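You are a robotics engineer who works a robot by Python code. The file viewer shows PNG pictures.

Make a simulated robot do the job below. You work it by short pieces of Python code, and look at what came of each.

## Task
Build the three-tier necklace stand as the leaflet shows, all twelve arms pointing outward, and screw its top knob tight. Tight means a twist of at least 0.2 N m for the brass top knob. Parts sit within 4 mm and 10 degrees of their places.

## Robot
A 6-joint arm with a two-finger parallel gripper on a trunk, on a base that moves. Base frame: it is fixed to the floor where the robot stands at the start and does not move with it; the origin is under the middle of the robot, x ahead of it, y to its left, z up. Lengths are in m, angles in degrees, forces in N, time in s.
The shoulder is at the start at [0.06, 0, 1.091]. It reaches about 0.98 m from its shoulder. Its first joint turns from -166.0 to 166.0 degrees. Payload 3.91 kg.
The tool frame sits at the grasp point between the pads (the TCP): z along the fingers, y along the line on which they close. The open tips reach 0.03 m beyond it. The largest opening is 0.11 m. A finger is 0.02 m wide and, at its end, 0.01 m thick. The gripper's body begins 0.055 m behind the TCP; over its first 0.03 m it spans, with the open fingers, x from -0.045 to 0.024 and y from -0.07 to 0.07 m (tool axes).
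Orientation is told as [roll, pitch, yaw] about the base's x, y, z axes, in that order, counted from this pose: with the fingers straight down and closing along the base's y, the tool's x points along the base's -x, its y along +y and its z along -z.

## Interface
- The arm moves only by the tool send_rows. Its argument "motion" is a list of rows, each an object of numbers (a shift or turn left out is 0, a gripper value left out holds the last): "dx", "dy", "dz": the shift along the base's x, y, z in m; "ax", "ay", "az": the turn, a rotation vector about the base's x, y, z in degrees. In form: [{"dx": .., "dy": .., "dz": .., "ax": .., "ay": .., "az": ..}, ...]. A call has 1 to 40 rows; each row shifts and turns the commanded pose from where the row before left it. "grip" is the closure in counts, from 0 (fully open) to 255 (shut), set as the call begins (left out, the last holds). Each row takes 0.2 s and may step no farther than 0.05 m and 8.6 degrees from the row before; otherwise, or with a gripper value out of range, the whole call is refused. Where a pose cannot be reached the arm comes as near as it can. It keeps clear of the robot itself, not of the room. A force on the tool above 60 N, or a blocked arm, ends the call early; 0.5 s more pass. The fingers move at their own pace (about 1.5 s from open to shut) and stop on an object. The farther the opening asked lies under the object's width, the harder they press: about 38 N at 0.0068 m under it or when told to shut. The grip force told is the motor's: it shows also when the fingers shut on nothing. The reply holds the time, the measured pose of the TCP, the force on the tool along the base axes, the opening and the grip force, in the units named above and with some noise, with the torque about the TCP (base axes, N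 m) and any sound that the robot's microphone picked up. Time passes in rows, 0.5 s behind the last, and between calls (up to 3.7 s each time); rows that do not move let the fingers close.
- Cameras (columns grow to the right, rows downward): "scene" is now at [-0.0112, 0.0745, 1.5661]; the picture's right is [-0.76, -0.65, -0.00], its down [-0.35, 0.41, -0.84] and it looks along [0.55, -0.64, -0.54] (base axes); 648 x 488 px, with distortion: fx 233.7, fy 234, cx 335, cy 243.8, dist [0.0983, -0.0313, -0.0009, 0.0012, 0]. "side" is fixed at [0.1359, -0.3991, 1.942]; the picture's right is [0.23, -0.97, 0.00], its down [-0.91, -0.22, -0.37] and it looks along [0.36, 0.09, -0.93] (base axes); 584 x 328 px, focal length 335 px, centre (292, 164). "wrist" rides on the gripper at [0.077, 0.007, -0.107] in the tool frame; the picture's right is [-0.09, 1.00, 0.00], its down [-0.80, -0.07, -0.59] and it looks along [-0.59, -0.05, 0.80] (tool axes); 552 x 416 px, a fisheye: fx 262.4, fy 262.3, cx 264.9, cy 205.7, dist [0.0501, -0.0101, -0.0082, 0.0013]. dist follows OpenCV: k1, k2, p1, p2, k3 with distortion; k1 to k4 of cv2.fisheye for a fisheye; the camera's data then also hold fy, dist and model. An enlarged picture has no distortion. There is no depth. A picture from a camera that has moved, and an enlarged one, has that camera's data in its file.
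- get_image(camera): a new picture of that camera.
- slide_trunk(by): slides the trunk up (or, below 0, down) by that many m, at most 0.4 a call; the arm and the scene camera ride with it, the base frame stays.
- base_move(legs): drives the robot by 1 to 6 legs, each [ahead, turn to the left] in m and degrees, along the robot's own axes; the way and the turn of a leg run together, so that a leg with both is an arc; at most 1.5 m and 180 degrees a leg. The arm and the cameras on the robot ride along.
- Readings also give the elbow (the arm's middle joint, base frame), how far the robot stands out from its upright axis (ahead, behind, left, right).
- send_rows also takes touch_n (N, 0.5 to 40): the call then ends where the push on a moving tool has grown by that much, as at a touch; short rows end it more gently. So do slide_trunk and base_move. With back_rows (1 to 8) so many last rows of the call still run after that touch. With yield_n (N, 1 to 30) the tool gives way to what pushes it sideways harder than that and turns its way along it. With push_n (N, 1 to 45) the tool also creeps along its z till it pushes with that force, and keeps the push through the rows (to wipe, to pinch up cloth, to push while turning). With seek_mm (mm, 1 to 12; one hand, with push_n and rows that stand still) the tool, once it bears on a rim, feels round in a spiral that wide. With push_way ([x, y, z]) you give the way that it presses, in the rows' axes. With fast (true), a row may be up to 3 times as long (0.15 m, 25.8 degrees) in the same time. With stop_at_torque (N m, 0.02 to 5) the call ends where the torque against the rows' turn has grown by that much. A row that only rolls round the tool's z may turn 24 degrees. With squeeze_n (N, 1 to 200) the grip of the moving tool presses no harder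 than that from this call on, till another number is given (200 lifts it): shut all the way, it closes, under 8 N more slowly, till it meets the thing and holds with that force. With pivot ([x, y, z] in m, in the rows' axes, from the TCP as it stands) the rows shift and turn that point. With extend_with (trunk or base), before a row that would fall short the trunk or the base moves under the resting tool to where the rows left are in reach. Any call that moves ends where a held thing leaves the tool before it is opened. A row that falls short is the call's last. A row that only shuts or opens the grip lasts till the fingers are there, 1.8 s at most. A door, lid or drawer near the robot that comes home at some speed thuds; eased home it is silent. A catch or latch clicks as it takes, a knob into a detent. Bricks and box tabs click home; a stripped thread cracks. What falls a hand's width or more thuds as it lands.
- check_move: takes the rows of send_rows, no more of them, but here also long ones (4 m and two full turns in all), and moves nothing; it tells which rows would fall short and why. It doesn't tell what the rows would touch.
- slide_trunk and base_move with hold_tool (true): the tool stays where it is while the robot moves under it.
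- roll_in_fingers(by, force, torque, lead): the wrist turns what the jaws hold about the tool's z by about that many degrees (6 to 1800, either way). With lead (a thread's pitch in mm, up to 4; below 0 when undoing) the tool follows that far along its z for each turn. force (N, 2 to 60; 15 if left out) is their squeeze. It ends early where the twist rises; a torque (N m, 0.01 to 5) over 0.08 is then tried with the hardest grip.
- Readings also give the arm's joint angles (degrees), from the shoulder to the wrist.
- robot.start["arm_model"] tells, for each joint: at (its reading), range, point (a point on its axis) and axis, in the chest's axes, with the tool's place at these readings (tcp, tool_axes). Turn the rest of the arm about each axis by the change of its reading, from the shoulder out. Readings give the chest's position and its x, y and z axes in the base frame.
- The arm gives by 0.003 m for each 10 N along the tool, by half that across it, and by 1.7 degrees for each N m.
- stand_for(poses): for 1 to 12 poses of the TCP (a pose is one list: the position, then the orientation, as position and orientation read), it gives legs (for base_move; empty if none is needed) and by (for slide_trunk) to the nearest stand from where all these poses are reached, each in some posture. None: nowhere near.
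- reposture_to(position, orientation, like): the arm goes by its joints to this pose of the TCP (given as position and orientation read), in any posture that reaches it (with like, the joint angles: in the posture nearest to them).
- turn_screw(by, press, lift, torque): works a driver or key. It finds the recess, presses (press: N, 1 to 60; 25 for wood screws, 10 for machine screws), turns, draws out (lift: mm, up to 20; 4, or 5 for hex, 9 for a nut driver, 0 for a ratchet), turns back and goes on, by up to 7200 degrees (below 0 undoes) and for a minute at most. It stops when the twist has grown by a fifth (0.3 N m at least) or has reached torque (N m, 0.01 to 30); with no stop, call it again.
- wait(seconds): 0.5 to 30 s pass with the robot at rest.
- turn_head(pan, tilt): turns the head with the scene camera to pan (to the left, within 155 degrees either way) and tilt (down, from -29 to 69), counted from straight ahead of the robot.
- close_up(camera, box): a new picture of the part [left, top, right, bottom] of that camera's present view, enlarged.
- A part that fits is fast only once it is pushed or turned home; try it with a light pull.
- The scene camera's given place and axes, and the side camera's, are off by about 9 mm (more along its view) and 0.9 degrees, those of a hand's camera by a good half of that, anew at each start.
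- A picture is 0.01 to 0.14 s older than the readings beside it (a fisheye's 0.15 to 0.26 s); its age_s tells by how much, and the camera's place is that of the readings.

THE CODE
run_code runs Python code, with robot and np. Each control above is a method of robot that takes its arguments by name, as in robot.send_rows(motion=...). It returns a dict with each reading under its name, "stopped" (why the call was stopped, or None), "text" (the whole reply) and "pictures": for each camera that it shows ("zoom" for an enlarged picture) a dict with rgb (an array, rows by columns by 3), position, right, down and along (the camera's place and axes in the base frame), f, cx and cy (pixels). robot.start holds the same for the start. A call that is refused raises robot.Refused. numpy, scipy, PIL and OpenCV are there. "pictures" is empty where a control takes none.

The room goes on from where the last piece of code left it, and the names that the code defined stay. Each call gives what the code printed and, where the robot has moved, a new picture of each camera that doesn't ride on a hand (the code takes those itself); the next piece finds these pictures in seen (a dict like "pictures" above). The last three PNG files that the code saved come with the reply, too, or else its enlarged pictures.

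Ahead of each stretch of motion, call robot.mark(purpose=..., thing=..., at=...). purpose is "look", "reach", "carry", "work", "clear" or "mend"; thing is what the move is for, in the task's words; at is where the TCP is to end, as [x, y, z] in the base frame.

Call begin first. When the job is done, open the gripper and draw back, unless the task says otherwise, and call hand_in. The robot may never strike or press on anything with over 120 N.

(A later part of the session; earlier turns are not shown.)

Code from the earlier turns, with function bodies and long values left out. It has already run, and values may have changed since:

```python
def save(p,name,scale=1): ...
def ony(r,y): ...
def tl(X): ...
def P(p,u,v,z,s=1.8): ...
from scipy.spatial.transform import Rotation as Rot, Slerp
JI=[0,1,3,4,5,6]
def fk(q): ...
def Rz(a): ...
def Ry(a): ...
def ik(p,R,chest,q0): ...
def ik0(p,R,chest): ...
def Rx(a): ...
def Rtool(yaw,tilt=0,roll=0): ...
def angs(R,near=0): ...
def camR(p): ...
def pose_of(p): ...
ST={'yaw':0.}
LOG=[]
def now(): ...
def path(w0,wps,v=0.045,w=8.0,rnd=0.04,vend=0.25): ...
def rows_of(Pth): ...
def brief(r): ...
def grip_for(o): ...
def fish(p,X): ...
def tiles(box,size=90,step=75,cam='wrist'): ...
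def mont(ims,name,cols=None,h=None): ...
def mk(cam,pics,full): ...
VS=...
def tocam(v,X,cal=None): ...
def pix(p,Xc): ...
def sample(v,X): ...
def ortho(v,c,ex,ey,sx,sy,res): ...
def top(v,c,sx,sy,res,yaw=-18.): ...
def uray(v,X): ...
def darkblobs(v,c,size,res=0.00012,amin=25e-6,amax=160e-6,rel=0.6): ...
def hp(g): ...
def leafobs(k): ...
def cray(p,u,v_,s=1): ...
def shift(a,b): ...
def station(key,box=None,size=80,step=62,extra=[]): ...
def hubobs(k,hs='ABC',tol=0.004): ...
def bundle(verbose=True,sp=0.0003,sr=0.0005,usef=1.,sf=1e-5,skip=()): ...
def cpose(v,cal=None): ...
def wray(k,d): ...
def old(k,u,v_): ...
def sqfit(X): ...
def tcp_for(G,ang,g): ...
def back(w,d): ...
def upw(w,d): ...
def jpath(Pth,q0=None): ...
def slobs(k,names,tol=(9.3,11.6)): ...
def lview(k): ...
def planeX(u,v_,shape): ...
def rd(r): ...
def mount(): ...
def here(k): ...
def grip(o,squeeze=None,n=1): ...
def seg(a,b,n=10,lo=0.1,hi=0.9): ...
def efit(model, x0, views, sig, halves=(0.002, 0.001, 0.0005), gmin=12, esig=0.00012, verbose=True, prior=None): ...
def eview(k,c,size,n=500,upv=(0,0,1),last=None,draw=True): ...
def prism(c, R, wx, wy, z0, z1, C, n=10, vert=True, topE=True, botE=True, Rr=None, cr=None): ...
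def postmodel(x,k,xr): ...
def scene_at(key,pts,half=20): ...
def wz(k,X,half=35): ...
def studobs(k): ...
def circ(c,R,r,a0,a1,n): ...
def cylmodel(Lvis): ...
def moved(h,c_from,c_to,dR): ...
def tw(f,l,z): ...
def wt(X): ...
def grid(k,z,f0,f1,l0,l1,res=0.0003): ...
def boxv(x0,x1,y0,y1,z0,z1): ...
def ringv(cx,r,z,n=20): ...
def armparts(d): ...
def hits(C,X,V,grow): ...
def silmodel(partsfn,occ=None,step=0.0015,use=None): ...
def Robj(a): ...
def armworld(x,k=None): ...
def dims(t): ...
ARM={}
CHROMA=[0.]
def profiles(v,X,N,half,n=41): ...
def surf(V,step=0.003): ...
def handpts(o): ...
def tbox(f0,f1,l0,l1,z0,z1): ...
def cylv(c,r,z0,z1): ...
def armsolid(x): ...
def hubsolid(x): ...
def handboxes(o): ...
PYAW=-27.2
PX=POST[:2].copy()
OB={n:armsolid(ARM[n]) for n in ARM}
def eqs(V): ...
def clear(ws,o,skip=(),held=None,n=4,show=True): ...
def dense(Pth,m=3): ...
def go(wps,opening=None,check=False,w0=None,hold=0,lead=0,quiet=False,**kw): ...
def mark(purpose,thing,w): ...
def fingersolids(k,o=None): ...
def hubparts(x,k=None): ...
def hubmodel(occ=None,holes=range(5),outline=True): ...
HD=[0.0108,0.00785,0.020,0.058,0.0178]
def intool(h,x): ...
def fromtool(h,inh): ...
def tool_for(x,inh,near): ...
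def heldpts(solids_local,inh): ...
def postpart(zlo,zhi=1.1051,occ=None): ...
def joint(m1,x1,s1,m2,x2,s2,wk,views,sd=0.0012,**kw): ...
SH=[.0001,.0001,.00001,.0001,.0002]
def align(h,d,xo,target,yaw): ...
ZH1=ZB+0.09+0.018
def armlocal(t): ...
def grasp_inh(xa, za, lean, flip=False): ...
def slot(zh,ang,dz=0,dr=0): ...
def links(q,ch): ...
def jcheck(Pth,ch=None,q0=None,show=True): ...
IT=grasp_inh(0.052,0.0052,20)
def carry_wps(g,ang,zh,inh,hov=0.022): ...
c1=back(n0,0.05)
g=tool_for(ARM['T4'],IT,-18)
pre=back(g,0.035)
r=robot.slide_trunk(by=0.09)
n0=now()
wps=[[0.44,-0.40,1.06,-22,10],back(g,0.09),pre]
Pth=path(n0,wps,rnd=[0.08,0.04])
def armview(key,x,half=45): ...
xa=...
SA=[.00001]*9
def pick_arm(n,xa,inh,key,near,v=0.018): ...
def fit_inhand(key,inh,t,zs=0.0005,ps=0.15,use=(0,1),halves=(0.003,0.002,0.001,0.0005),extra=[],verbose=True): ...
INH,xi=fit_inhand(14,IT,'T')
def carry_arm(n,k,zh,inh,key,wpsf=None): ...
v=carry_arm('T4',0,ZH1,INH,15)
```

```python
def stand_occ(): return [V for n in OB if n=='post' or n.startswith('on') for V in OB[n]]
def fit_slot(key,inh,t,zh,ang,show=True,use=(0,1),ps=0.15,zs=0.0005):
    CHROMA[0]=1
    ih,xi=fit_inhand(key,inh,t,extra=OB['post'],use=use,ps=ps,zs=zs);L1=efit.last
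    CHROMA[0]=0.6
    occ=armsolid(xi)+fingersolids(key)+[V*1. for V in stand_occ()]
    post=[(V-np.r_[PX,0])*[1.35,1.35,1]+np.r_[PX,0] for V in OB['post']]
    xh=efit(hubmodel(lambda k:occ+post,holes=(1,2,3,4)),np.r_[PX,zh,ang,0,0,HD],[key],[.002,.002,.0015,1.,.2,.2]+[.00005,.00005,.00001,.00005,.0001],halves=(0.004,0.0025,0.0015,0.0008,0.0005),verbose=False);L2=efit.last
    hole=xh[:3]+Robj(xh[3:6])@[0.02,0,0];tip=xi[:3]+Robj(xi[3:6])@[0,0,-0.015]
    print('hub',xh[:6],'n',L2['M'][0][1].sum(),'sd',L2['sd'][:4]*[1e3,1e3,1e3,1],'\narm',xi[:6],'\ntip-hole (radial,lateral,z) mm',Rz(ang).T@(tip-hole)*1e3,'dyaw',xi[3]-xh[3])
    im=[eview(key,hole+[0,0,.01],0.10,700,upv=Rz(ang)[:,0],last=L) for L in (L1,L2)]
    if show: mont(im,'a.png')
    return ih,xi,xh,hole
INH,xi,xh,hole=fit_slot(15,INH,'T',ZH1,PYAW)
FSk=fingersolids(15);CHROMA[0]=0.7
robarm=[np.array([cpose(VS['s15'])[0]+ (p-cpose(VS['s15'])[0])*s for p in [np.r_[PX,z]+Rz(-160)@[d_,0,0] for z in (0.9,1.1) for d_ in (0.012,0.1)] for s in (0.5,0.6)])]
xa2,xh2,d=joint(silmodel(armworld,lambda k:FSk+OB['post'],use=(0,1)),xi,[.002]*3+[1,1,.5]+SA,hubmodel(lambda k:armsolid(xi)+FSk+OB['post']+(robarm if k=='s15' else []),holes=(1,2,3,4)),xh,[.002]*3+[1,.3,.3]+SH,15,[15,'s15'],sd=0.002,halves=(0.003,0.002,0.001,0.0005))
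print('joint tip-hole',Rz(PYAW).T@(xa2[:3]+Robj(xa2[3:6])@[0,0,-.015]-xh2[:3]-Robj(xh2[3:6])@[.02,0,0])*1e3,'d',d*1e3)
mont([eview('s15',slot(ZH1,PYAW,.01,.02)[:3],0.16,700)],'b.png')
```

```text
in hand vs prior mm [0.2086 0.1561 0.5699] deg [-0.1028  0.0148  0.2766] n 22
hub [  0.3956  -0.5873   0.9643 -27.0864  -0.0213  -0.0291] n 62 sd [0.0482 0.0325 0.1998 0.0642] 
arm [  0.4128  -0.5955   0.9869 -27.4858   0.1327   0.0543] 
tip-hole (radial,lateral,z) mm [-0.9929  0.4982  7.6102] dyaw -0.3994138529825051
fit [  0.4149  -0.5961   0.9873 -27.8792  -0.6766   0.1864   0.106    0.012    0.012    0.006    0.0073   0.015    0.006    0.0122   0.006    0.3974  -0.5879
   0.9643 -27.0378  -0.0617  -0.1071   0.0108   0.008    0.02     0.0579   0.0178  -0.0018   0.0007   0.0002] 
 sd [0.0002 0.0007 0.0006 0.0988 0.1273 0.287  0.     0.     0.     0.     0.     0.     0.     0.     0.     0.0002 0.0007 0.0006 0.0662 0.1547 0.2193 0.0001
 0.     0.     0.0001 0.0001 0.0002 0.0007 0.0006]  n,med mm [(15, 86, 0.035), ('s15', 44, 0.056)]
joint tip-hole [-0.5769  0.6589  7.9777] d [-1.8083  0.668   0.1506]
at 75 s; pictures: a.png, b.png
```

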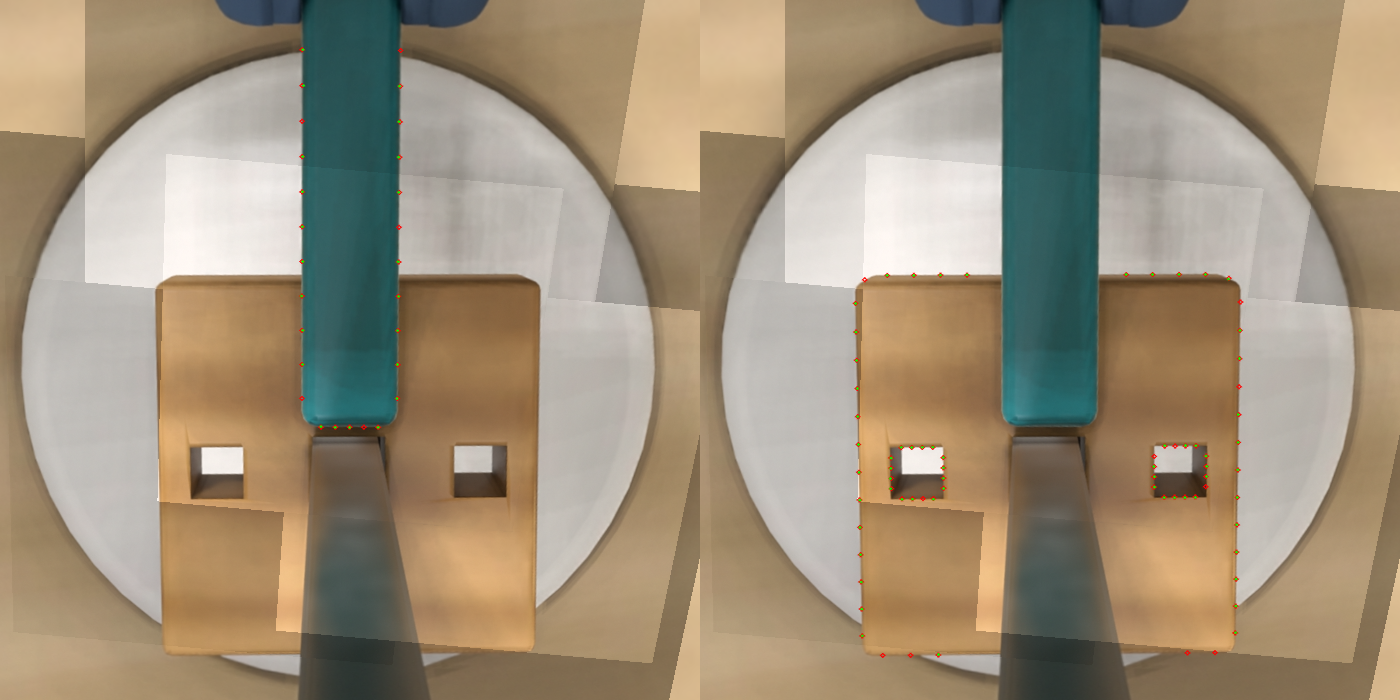

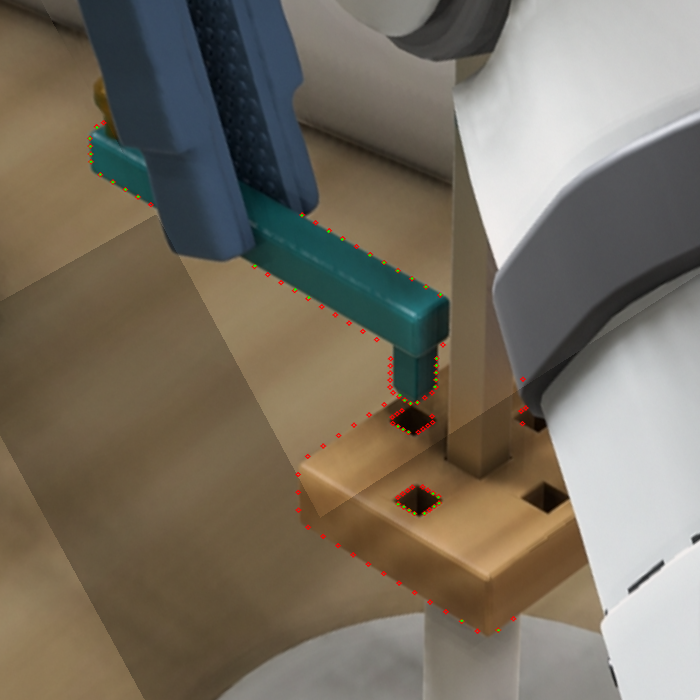

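```python
def insert_arm(key,xi,xh,hole,touch=2.5,over=0.0012,v=0.003):
    h=here(key);dR=Rz(xh[3])@Robj(xi[3:6]).T
    w1=moved(h,xi[:3],hole+[0,0,0.015+0.003],dR);w2=upw(w1,-0.018-over)
    r=go([w1,w2],w0=h,v=v,w=1,rnd=0.001,vend=0.4,touch_n=touch,hold=2)
    print('went down mm',(h[2]-now()[2])*1e3,'by reading',(LOG[-2][2][2]-r['position'][2])*1e3,'needed',(xi[2]-hole[2])*1e3)
    return r
r=insert_arm(15,xi,xh,hole)
def after_view(key,zh,ang):
    v=station(key);v['o']=ST['r']['opening'];wz(key,[*PX,zh],62);x=slot(zh,ang,0.0)
    wz(key,x[:3]+Rz(ang)@[0.025,0,0.0],50);wz(key,slot(zh,ang,0.01)[:3],35)
    for a in (90,-90): wz(key,slot(zh,ang+a)[:3],35)
    scene_at('s%d'%key,[[*PX,zh+.005],slot(zh,ang,.01,.05)[:3]],half=24)
after_view(16,ZH1,PYAW)
INH2,xi2,xh2,hole2=fit_slot(16,INH,'T',ZH1,PYAW)
mont([eview('s16',slot(ZH1,PYAW,.01,.02)[:3],0.14,700,draw=False)],'b.png')
```

```text
t 77.3 pos [0.4694, -0.6248, 0.9974] ori [0.1, 19.7, -27.6] F [-0.3, -0.5, 0.4] T [0.06, 0.03, 0.0] open 0.0109 gf 38.3 j [6.5, 46.0, 0.0, 65.4, -9.0, 86.3, -25.8] stop None
   >> ['mean force: [-0.01, 0.2, 0.27]', "joints allow a turn about the tool's z of: [190.0, -140.0]"]
   at [  0.4695  -0.6251   0.9974 -27.3176 -19.8098   0.0383] err mm/deg [ 0.1  -0.17 -0.06 -0.32  0.15  0.05]
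went down mm 23.72082902802719 by reading 24.400000000000087 needed 22.610184746116868
in hand vs prior mm [-0.0049 -0.0316  0.2685] deg [-0.015   0.0103  0.0342] n 23
hub [  0.3965  -0.5872   0.9641 -26.9977  -0.0596  -0.0349] n 61 sd [0.0497 0.0323 0.1834 0.0669] 
arm [  0.4137  -0.5962   0.9626 -27.4609  -0.1432   0.0473] 
tip-hole (radial,lateral,z) mm [ -0.5437  -0.1826 -16.4574] dyaw -0.46321334895414523
at 77 s; pictures: scene, side, a.png, b.png
```

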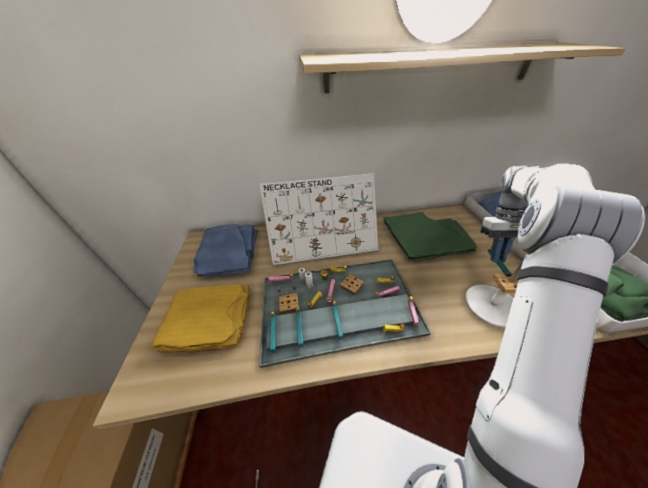

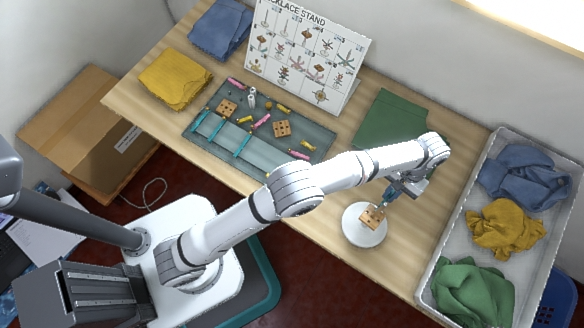

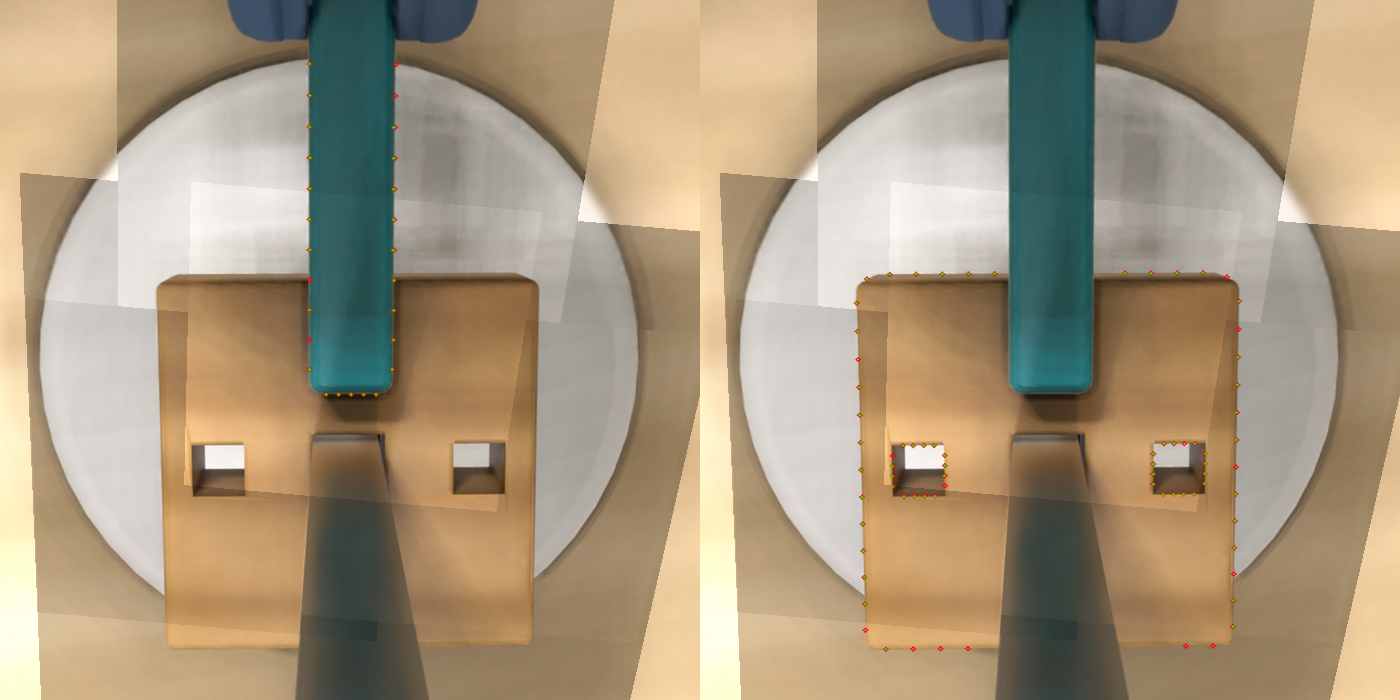

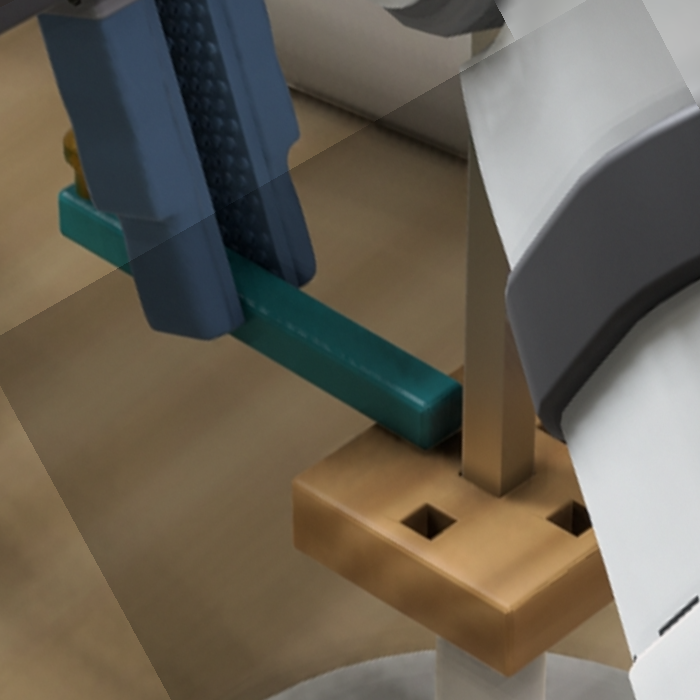

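```python
n0=now();mark('work','teal arm',upw(n0,-0.001))
r=go([upw(n0,-0.002)],w0=n0,v=0.0007,vend=1,touch_n=3,hold=2)
after_view(17,ZH1,PYAW)
mont([eview(k,slot(ZH1,PYAW,.005,.02)[:3],0.12,700,draw=False) for k in ('s16','s17')],'b.png')
```

```text
t 78.8 pos [0.4704, -0.6266, 0.9978] ori [0.1, 19.9, -27.5] F [0.5, 0.0, 1.3] T [0.06, 0.09, 0.01] open 0.0109 gf 38.3 j [6.5, 46.2, 0.0, 65.1, -9.0, 86.5, -25.7] stop stopped in row 5: the force on the tool changed by as much as was asked; the commanded pose now lies on the row's line, as far along as the tool got
   >> ["joints allow a turn about the tool's z of: [190.0, -140.0]", "stopped in row 5: the force on the tool changed by as much as was asked; the commanded pose now lies on the row's line, as far along as the tool got"]
   at [  0.4702  -0.6252   0.9976 -27.4351 -19.8999   0.1063] err mm/deg [ 0.63 -0.05  2.24 -0.12 -0.09  0.07]
at 79 s; pictures: scene, side, b.png
```

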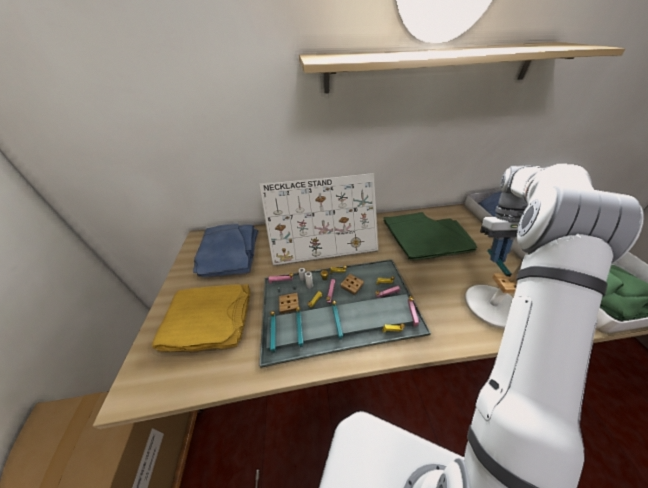

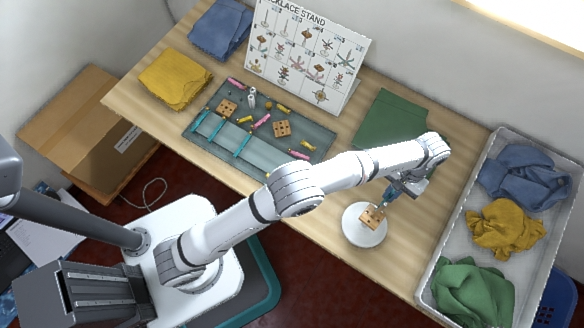

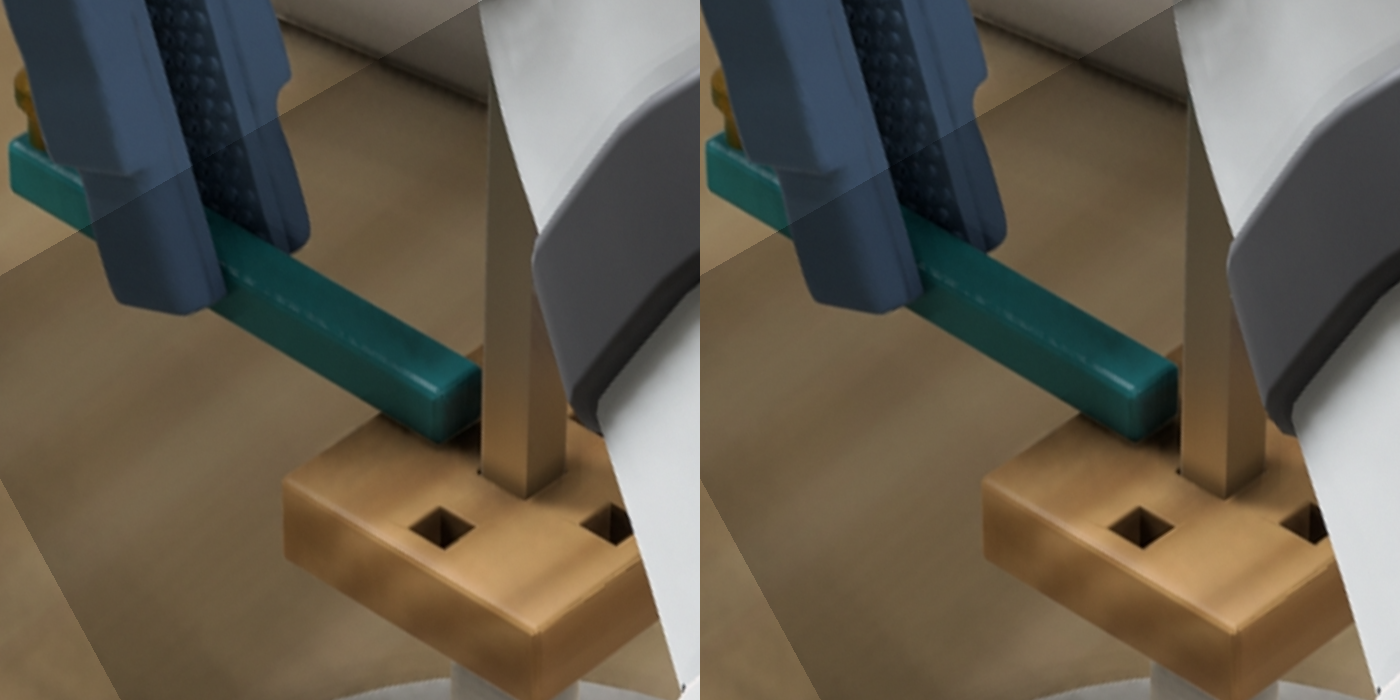

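```python
COL={'T':'teal arm','P':'pink arm','Y':'yellow arm'}
def release_arm(t,zh,k,o=0.028,d=0.05):
    ang=PYAW+90*k;OB['on%s%d'%(t,k)]=armsolid(np.r_[slot(zh,ang),dims(t)])
    n0=now();c1=back(n0,d);mark('clear',COL[t],c1);go([c1],w0=n0,opening=o,lead=2,vend=0.6,v=0.03,quiet=True)
def return_wps(k,zh,inh):
    ang=PYAW+90*k
    def S_(a,dz,dr): return tool_for(slot(zh,a,dz,dr),inh,a)
    if k==1: return [],[]
    if k==0: return [S_(ang,0.08,0.035)+np.r_[.03,.06,0,0,0,0]],[.05]
    if k==-1: return [S_(PYAW-45,0.08,0.025),S_(PYAW,0.085,0.025)],[.06,.06]
    if k==-2: return [S_(ang+15,0.08,0.035)+np.r_[.02,.05,0,0,0,0]],[.05]
def reach_arm(n,inh,near,mid,rnd,key,o=0.03,d=0.035,upv=None):
    g=tool_for(ARM[n],inh,near);pre=back(g,d);n0=now();wps=mid+[back(g,d+0.05),pre];rnd=list(rnd)+[0.04]
    Pth=path(n0,wps,rnd=rnd);Q=jcheck(Pth,q0=np.array(ST['r']['joint angles'])[JI]);c=clear(dense(Pth,2),max(o,ST['r']['opening']));clear(np.linspace(pre,g,5),o)
    assert c>0.004 and np.abs(Q[:,4]).max()<113 and np.abs(Q[:,5]).max()<170
    mark('reach',COL[n[0]],g);go(wps,w0=n0,rnd=rnd,opening=o,hold=2)
    armview(key,ARM[n]);CHROMA[0]=1
    xa=efit(silmodel(armworld,fingersolids),ARM[n],[key],[.0015]*3+[.4,.15,.15]+SA,halves=(0.004,0.003,0.002,0.001,0.0005),verbose=False)
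    print('found',(xa-ARM[n])[:6]*[1e3,1e3,1e3,1,1,1],'n',efit.last['M'][0][1].sum(),'sd',efit.last['sd'][:3]*1e3)
    L=xa[6];mont([eview(key,xa[:3]+Robj(xa[3:6])@[L/2-.006,0,0.006],L+0.03,600,upv=Robj(xa[3:6])[:,0])],'a.png')
    return xa
def side_zoom(z=0.97,half=32,name='b.png'):
    full=robot.get_image(camera='side')['pictures']['side'];v=mk('side',[],full);v['dv']=VS['side'].get('dv',0);VS['sd']=v
    p=wz('sd',[*PX,z],half);q=scene_at('sx',[[*PX,z]],half=50)['pics'][0];mont([p,q],name,h=480)
release_arm('T',ZH1,0)
mid,rnd=return_wps(0,ZH1,IT);xa=reach_arm('T3',IT,-18,mid,rnd,18);side_zoom()
```

```text
n 16 jmin [-43.  27.  55.  -9.  63. -26.] jmax [  6.  48. 106.   5.  96.   9.] maxstep [5. 4. 8. 1. 4. 3.] err 0.0000 forearm-post 0.102
  clear: f--T3 16.9@32, f+-T3 16.9@32, f--onT0 20.4@0, f+-onT0 20.5@0
  clear: f--platform 2.4@4, f+-platform 2.4@4, f--T3 9.0@4, f+-T3 9.0@3
t 84.4 pos [0.5956, -0.1354, 0.928] ori [-0.2, 19.5, -18.0] F [-0.4, -0.6, 0.5] T [0.0, 0.02, 0.02] open 0.0303 gf 0.1 j [-43.1, 30.5, 0.0, 106.2, 4.4, 62.5, 9.5] stop None
   >> ['mean force: [-0.14, -0.29, -0.22]', "joints allow a turn about the tool's z of: [160.0, -180.0]"]
   at [  0.5969  -0.1351   0.9295 -17.871  -19.5785  -0.1479] err mm/deg [ 1.28  0.85  0.7   0.04  0.28 -0.15]
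found [-1.3308 -0.0222 -0.0008 -0.1905 -0.0077 -0.0179] n 52 sd [0.0448 0.0451 0.1755]
at 84 s; pictures: scene, side, a.png, b.png
```

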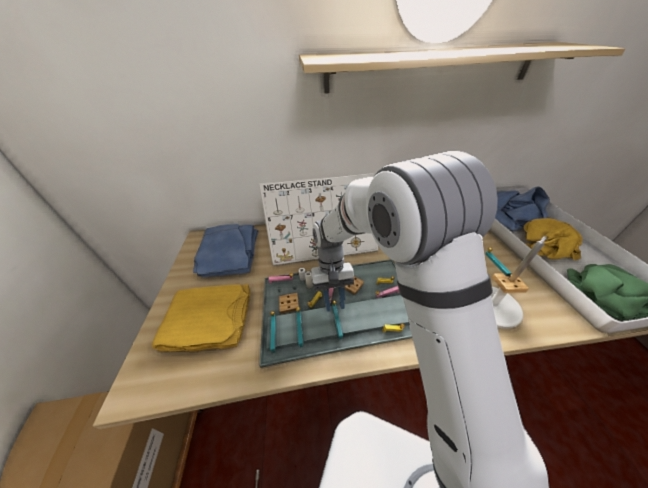

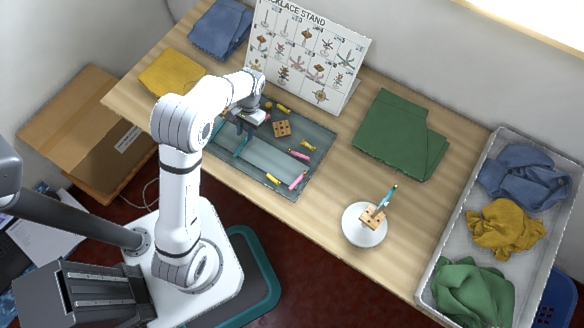

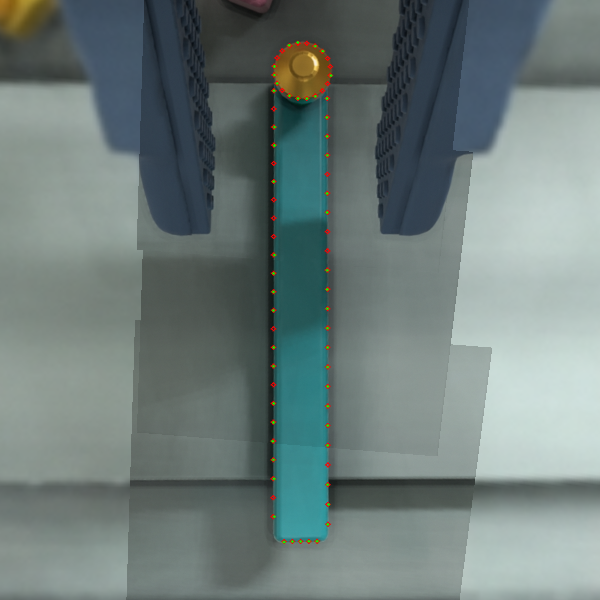

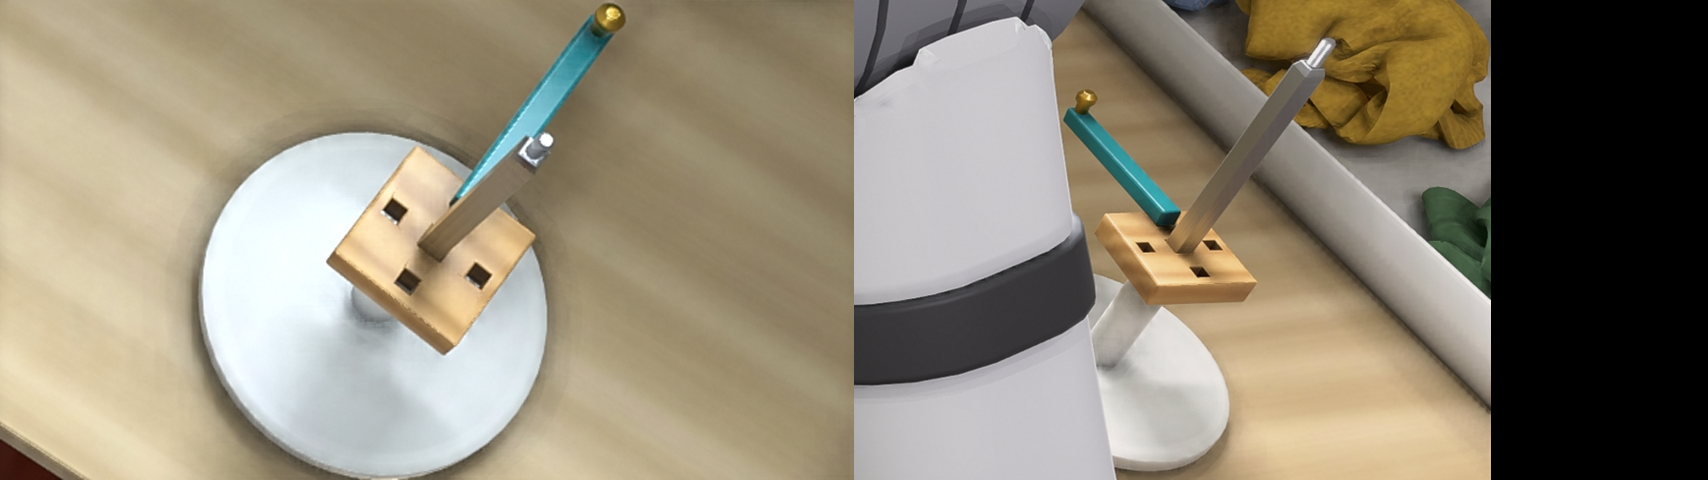

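```python
x0=np.r_[slot(ZH1,PYAW),dims('T')]
xs=efit(silmodel(armworld,lambda k:OB['post']+OB['hub1']),x0,['sd','sx'],[.001]*3+[2,3,1]+SA,halves=(0.005,0.003,0.002,0.001),verbose=False);print('seated arm off',(xs-x0)[:6]*[1e3,1e3,1e3,1,1,1])
mont([eview(k,slot(ZH1,PYAW,.005,.04)[:3],0.14,500) for k in ('sd','sx')],'c.png')
def pick_arm(n,xa,inh,key,near,v=0.018,use=(0,1)):
    g=tool_for(xa,inh,near);go([g],v=v,quiet=True);r=grip(0);assert 0.0095<r['opening']<0.0125
    armview(key,xa);CHROMA[0]=1
    h=here(key);R=Rtool(*h[3:]);xq=fromtool(h,inh);xq[4]=xa[4];ih=intool(h,xq)
    return fit_inhand(key,ih,n[0],use=use)
INH,xi=pick_arm('T3',xa,IT,19,-18)
v=carry_arm('T3',-1,ZH1,INH,20)
INH,xi,xh,hole=fit_slot(20,INH,'T',ZH1,PYAW-90)
```

```text
seated arm off [-0.9058 -0.1781 -1.001   0.4715 -0.8299 -2.2182]
t 86.5 pos [0.5817, -0.133, 0.8956] ori [0.0, 20.1, -18.1] F [-0.7, -0.5, 1.8] T [0.02, 0.03, -0.02] open 0.0108 gf 37.9 j [-43.1, 32.6, 0.0, 109.5, 5.0, 57.6, 9.1] stop None
   >> ['mean force: [0.04, 0.05, 0.8]', "joints allow a turn about the tool's z of: [160.0, -180.0]"]
in hand vs prior mm [-0.1216  0.0754  0.3159] deg [ 0.0722  0.0181 -0.2102] n 23
  n 28 jmin [-43.  25.  38.  -8.  58. -24.] jmax [ 26.  54. 109.  14. 108.  40.] maxstep [ 5.  5. 10.  2.  5.  6.] err 0.0000 forearm-post 0.091
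  clear: held-hub1 7.0@52, held-post 9.0@52, held-onT0 10.0@52, held-platform 24.6@0
t 92.7 pos [0.3581, -0.6629, 1.0185] ori [-0.1, 20.2, -117.6] F [-0.9, -0.7, -1.5] T [-0.01, 0.03, 0.0] open 0.0108 gf 38.3 j [25.3, 40.7, 0.0, 71.8, 13.9, 82.6, 40.0] stop None
   >> ['mean force: [-0.38, 0.17, -0.86]', "joints allow a turn about the tool's z of: [130.0, -210.0]"]
   at [   0.3585   -0.6614    1.0191 -117.4771  -20.3213    0.0935] err mm/deg [-0.57 -0.64 -0.4  -0.05 -0.1   0.1 ]
in hand vs prior mm [ 0.0421 -0.0308  0.518 ] deg [-0.0916  0.0146  0.2385] n 22
hub [   0.3962   -0.5853    0.9649 -116.6774   -0.1022   -0.0586] n 40 sd [0.0376 0.0659 0.2313 0.0821] 
arm [   0.3875   -0.6059    0.9852 -117.5427    0.1182    0.0961] 
tip-hole (radial,lateral,z) mm [2.2072 1.5843 5.3125] dyaw -0.8652292657246932
at 93 s; pictures: scene, side, c.png, a.png
```

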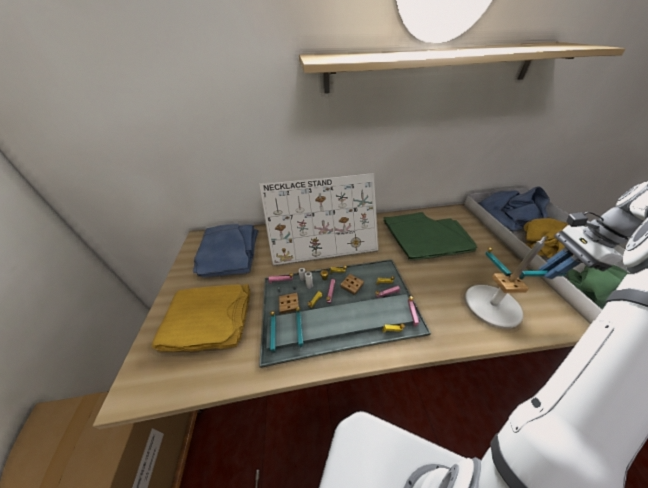

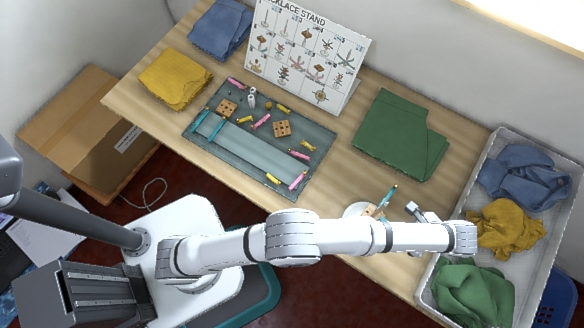

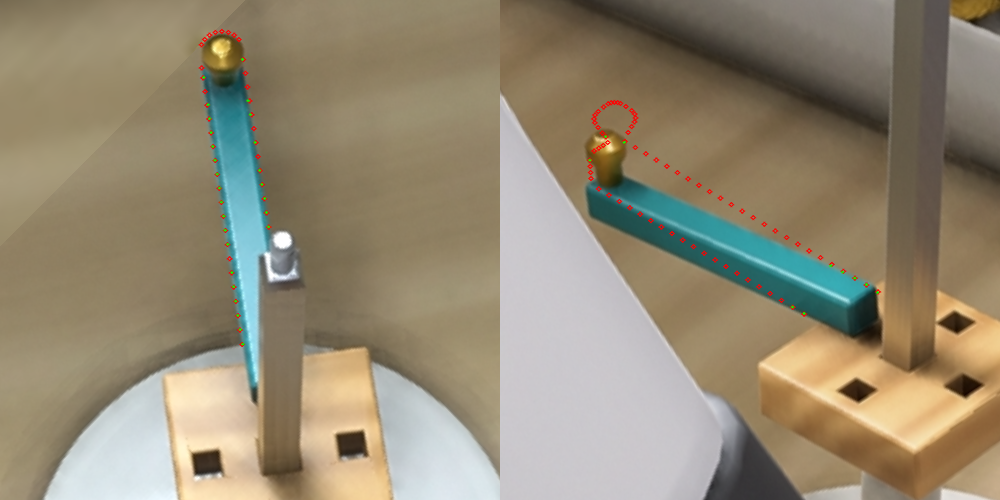

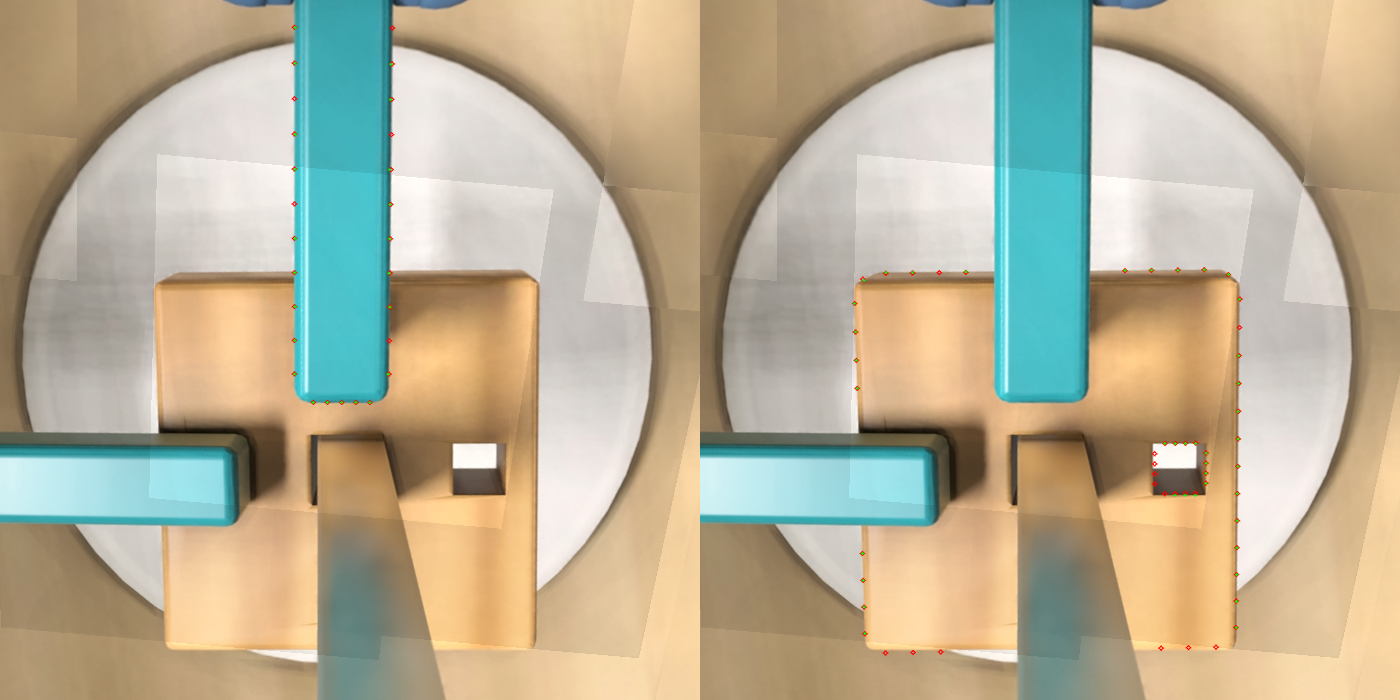

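```python
scene_at('s20',[[*PX,0.97],slot(ZH1,PYAW,.0,.06)[:3],slot(ZH1,PYAW-90,.02,.04)[:3]],half=22)
for s in (0.0,0.04,0.08): wz(20,slot(ZH1,PYAW,0,s)[:3],35)
x0=np.r_[slot(ZH1+0.0007,PYAW),dims('T')];x0[4]=4.5;CHROMA[0]=1
xs=efit(silmodel(armworld,lambda k:OB['post']+OB['hub1'],use=(0,2)),x0,['s20','sx','sd'],[.001]*3+[2,3,1]+SA,halves=(0.003,0.002,0.001,0.0006));L1=efit.last
xhs=efit(hubmodel(lambda k:OB['post']+armsolid(xs)+armsolid(xi),holes=(2,3)),np.r_[PX,ZH1,PYAW,0,0,HD],['s20','sx','sd'],[.001]*3+[1,2,2]+SH,halves=(0.003,0.002,0.001,0.0006))
print('arm in hub',Robj(xhs[3:6]).T@(xs[:3]-xhs[:3])*1e3,xs[3:6]-xhs[3:6])
mont([eview('s20',slot(ZH1,PYAW,.005,.02)[:3],0.15,800,last=L1),eview('s20',slot(ZH1,PYAW,.005,.0)[:3],0.08,800,draw=False)],'b.png')
```

```text
fit [  0.4156  -0.5979   0.9636 -27.0661   6.8136  -2.4102   0.106    0.012    0.012    0.006    0.0073   0.015    0.006    0.0122   0.006 ] 
 sd [0.0001 0.0001 0.0001 0.0672 0.0817 0.181  0.     0.     0.     0.     0.     0.     0.     0.     0.    ]  n,med mm [('s20', 39, 0.083), ('sx', 28, 0.138), ('sd', 33, 0.073)]
fit [  0.3972  -0.5883   0.9642 -26.502    3.1857   0.4121   0.0108   0.0076   0.02     0.0579   0.0175] 
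 sd [0.     0.0001 0.0001 0.0983 0.1457 0.129  0.0001 0.     0.     0.0001 0.0001]  n,med mm [('s20', 51, 0.044), ('sx', 21, 0.101), ('sd', 28, 0.08)]
arm in hub [20.7076 -0.4071  0.5448] [-0.564   3.6278 -2.8223]
at 93 s; pictures: b.png
```

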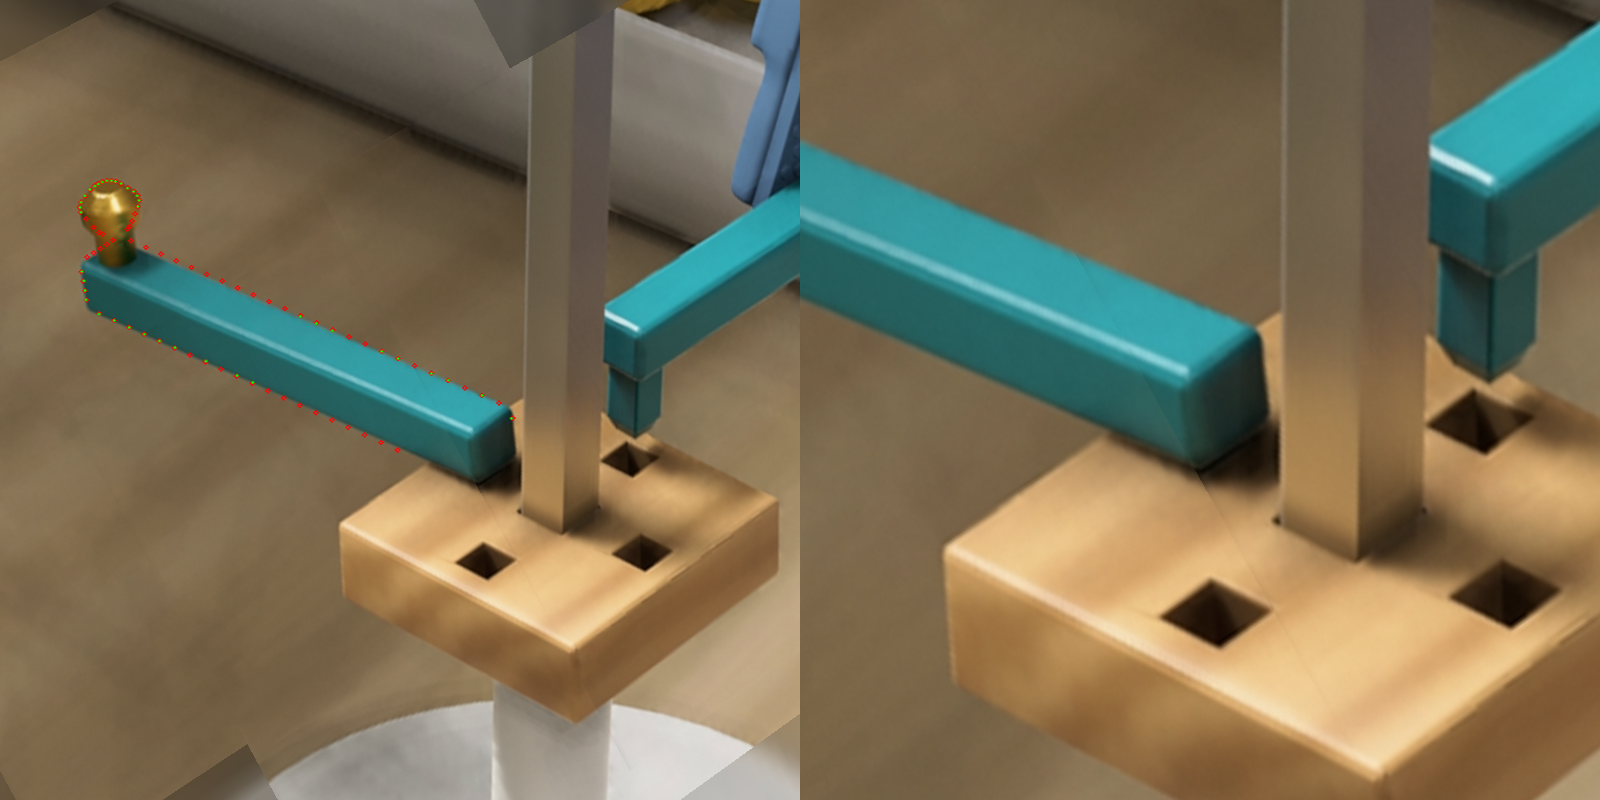

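```python
def fit_slot(key,inh,t,zh,ang,show=True,use=(0,1),ps=0.15,zs=0.0005,tilt0=(0,0),ts=2.,hs=(1,2,3,4)):
    CHROMA[0]=1
    ih,xi=fit_inhand(key,inh,t,extra=OB['post'],use=use,ps=ps,zs=zs);L1=efit.last
    CHROMA[0]=0.6
    occ=armsolid(xi)+fingersolids(key)+[V.mean(0)+(V-V.mean(0))*1.1 for V in stand_occ()]
    post=[(V-np.r_[PX,0])*[1.35,1.35,1]+np.r_[PX,0] for V in OB['post']]
    xh=efit(hubmodel(lambda k:occ+post,holes=hs),np.r_[PX,zh,ang,*tilt0,HD],[key],[.002,.002,.0012,1.,ts,ts]+[.00005,.00005,.00001,.00005,.0001],halves=(0.004,0.0025,0.0015,0.0008,0.0005),verbose=False);L2=efit.last
    hole=xh[:3]+Robj(xh[3:6])@[0.02,0,0];tip=xi[:3]+Robj(xi[3:6])@[0,0,-0.015]
    print('hub',xh[:6],'n',L2['M'][0][1].sum(),'sd',L2['sd'][:6]*[1e3,1e3,1e3,1,1,1],'\narm',xi[:6],'\ntip-hole (radial,lateral,z) mm',Rz(ang).T@(tip-hole)*1e3,'dyaw',xi[3]-xh[3])
    im=[eview(key,hole+[0,0,.01],0.10,700,upv=Rz(ang)[:,0],last=L) for L in (L1,L2)]
    if show: mont(im,'a.png')
    return ih,xi,xh,hole
OB['onT0']=armsolid(xs)
_,xi,xh,hole=fit_slot(20,INH,'T',ZH1,PYAW-90,tilt0=(0,-3))
FSk=fingersolids(20);CHROMA[0]=0.7
xa2,xh2,d=joint(silmodel(armworld,lambda k:FSk+OB['post'],use=(0,1)),xi,[.002]*3+[1,1,.5]+SA,hubmodel(lambda k:armsolid(xi)+FSk+OB['post']+OB['onT0'],holes=(1,2,3,4)),xh,[.002]*3+[1,2,2]+SH,20,[20,'s20'],sd=0.002,halves=(0.003,0.002,0.001,0.0005))
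print('joint tip-hole',Rz(PYAW-90).T@(xa2[:3]+Robj(xa2[3:6])@[0,0,-.015]-xh2[:3]-Robj(xh2[3:6])@[.02,0,0])*1e3,'d',d*1e3)
mont([eview('s20',slot(ZH1,PYAW-90,.01,.0)[:3],0.11,700)],'b.png')
```

```text
in hand vs prior mm [-0.07    0.0002  0.4161] deg [ 0.0476  0.0137 -0.1347] n 23
hub [   0.3964   -0.5856    0.965  -116.5563    0.2085   -3.261 ] n 49 sd [0.0406 0.1033 0.2583 0.0748 0.3176 0.5943] 
arm [   0.3876   -0.6058    0.9848 -117.3998    0.1317    0.0982] 
tip-hole (radial,lateral,z) mm [1.9881 1.2535 4.8677] dyaw -0.8434482562586822
fit [   0.3883   -0.6077    0.9864 -117.584    -0.1312    0.7766    0.106     0.012     0.012     0.006     0.0073    0.015     0.006     0.0122    0.006
    0.397    -0.5871    0.9653 -116.5379    0.1802   -3.2814    0.0108    0.0079    0.02      0.0579    0.0177   -0.0006    0.0015    0.    ] 
 sd [0.0002 0.0007 0.0005 0.0792 0.1466 0.2477 0.     0.     0.     0.     0.     0.     0.     0.     0.     0.0002 0.0007 0.0006 0.057  0.1493 0.1977 0.0001
 0.     0.     0.0001 0.0001 0.0002 0.0007 0.0005]  n,med mm [(20, 68, 0.027), ('s20', 73, 0.048)]
joint tip-hole [2.2966 1.6805 6.0989] d [-0.6353  1.4834  0.0276]
at 93 s; pictures: a.png, b.png
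```

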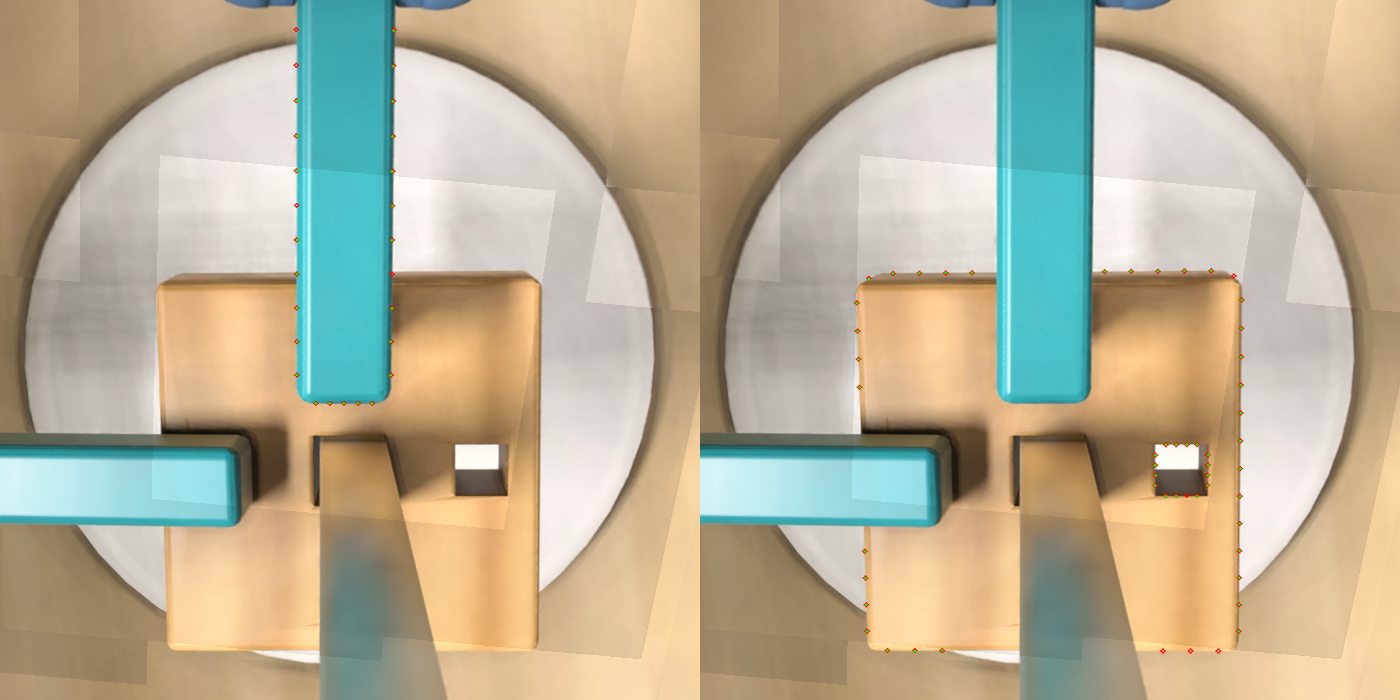

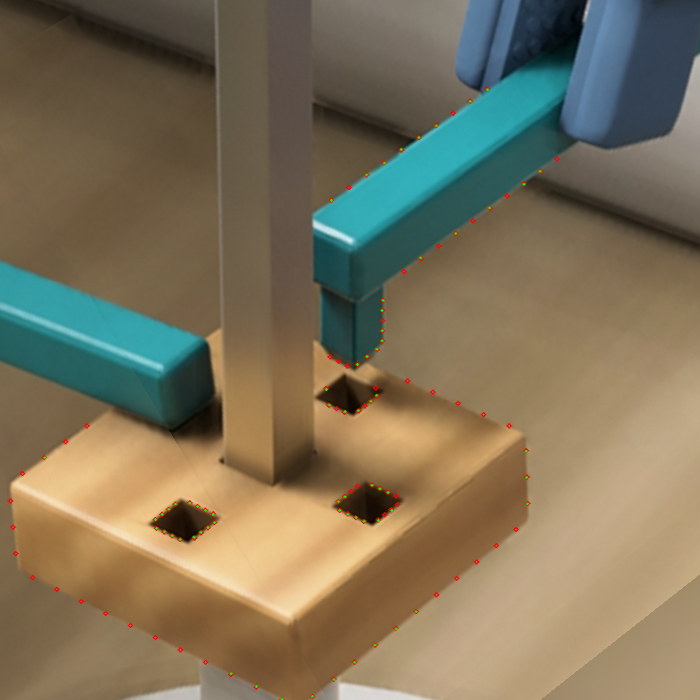

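```python
xi_=xi.copy();xi_[2]+=0.001;xi_[:3]+=Rz(PYAW-90)@[0.0002,0.0003,0]
r=insert_arm(20,xi_,xh,hole,touch=3,over=0.002)
def seat_view(key,zh,ang):
    after_view(key,zh,ang);mont([eview(key,slot(zh,ang)[:3],0.1,600,upv=Rz(ang)[:,0],draw=False),eview('s%d'%key,slot(zh,ang,.005,.0)[:3],0.12,600,draw=False)],'a.png')
seat_view(21,ZH1,PYAW-90)
```

```text
t 95.5 pos [0.359, -0.6612, 0.9978] ori [0.0, 20.0, -116.9] F [0.4, -0.2, 0.2] T [0.0, 0.01, -0.01] open 0.0108 gf 38.2 j [25.1, 41.6, 0.0, 73.7, 13.8, 80.0, 38.8] stop None
   >> ['mean force: [-0.08, -0.04, 0.19]', "joints allow a turn about the tool's z of: [130.0, -210.0]"]
   at [   0.3582   -0.6594    0.9969 -116.7763  -20.1246   -0.0639] err mm/deg [-0.88 -0.23  0.56 -0.11  0.06 -0.05]
went down mm 22.16131495911311 by reading 20.69999999999994 needed 20.867666170856005
at 96 s; pictures: scene, side, a.png
```

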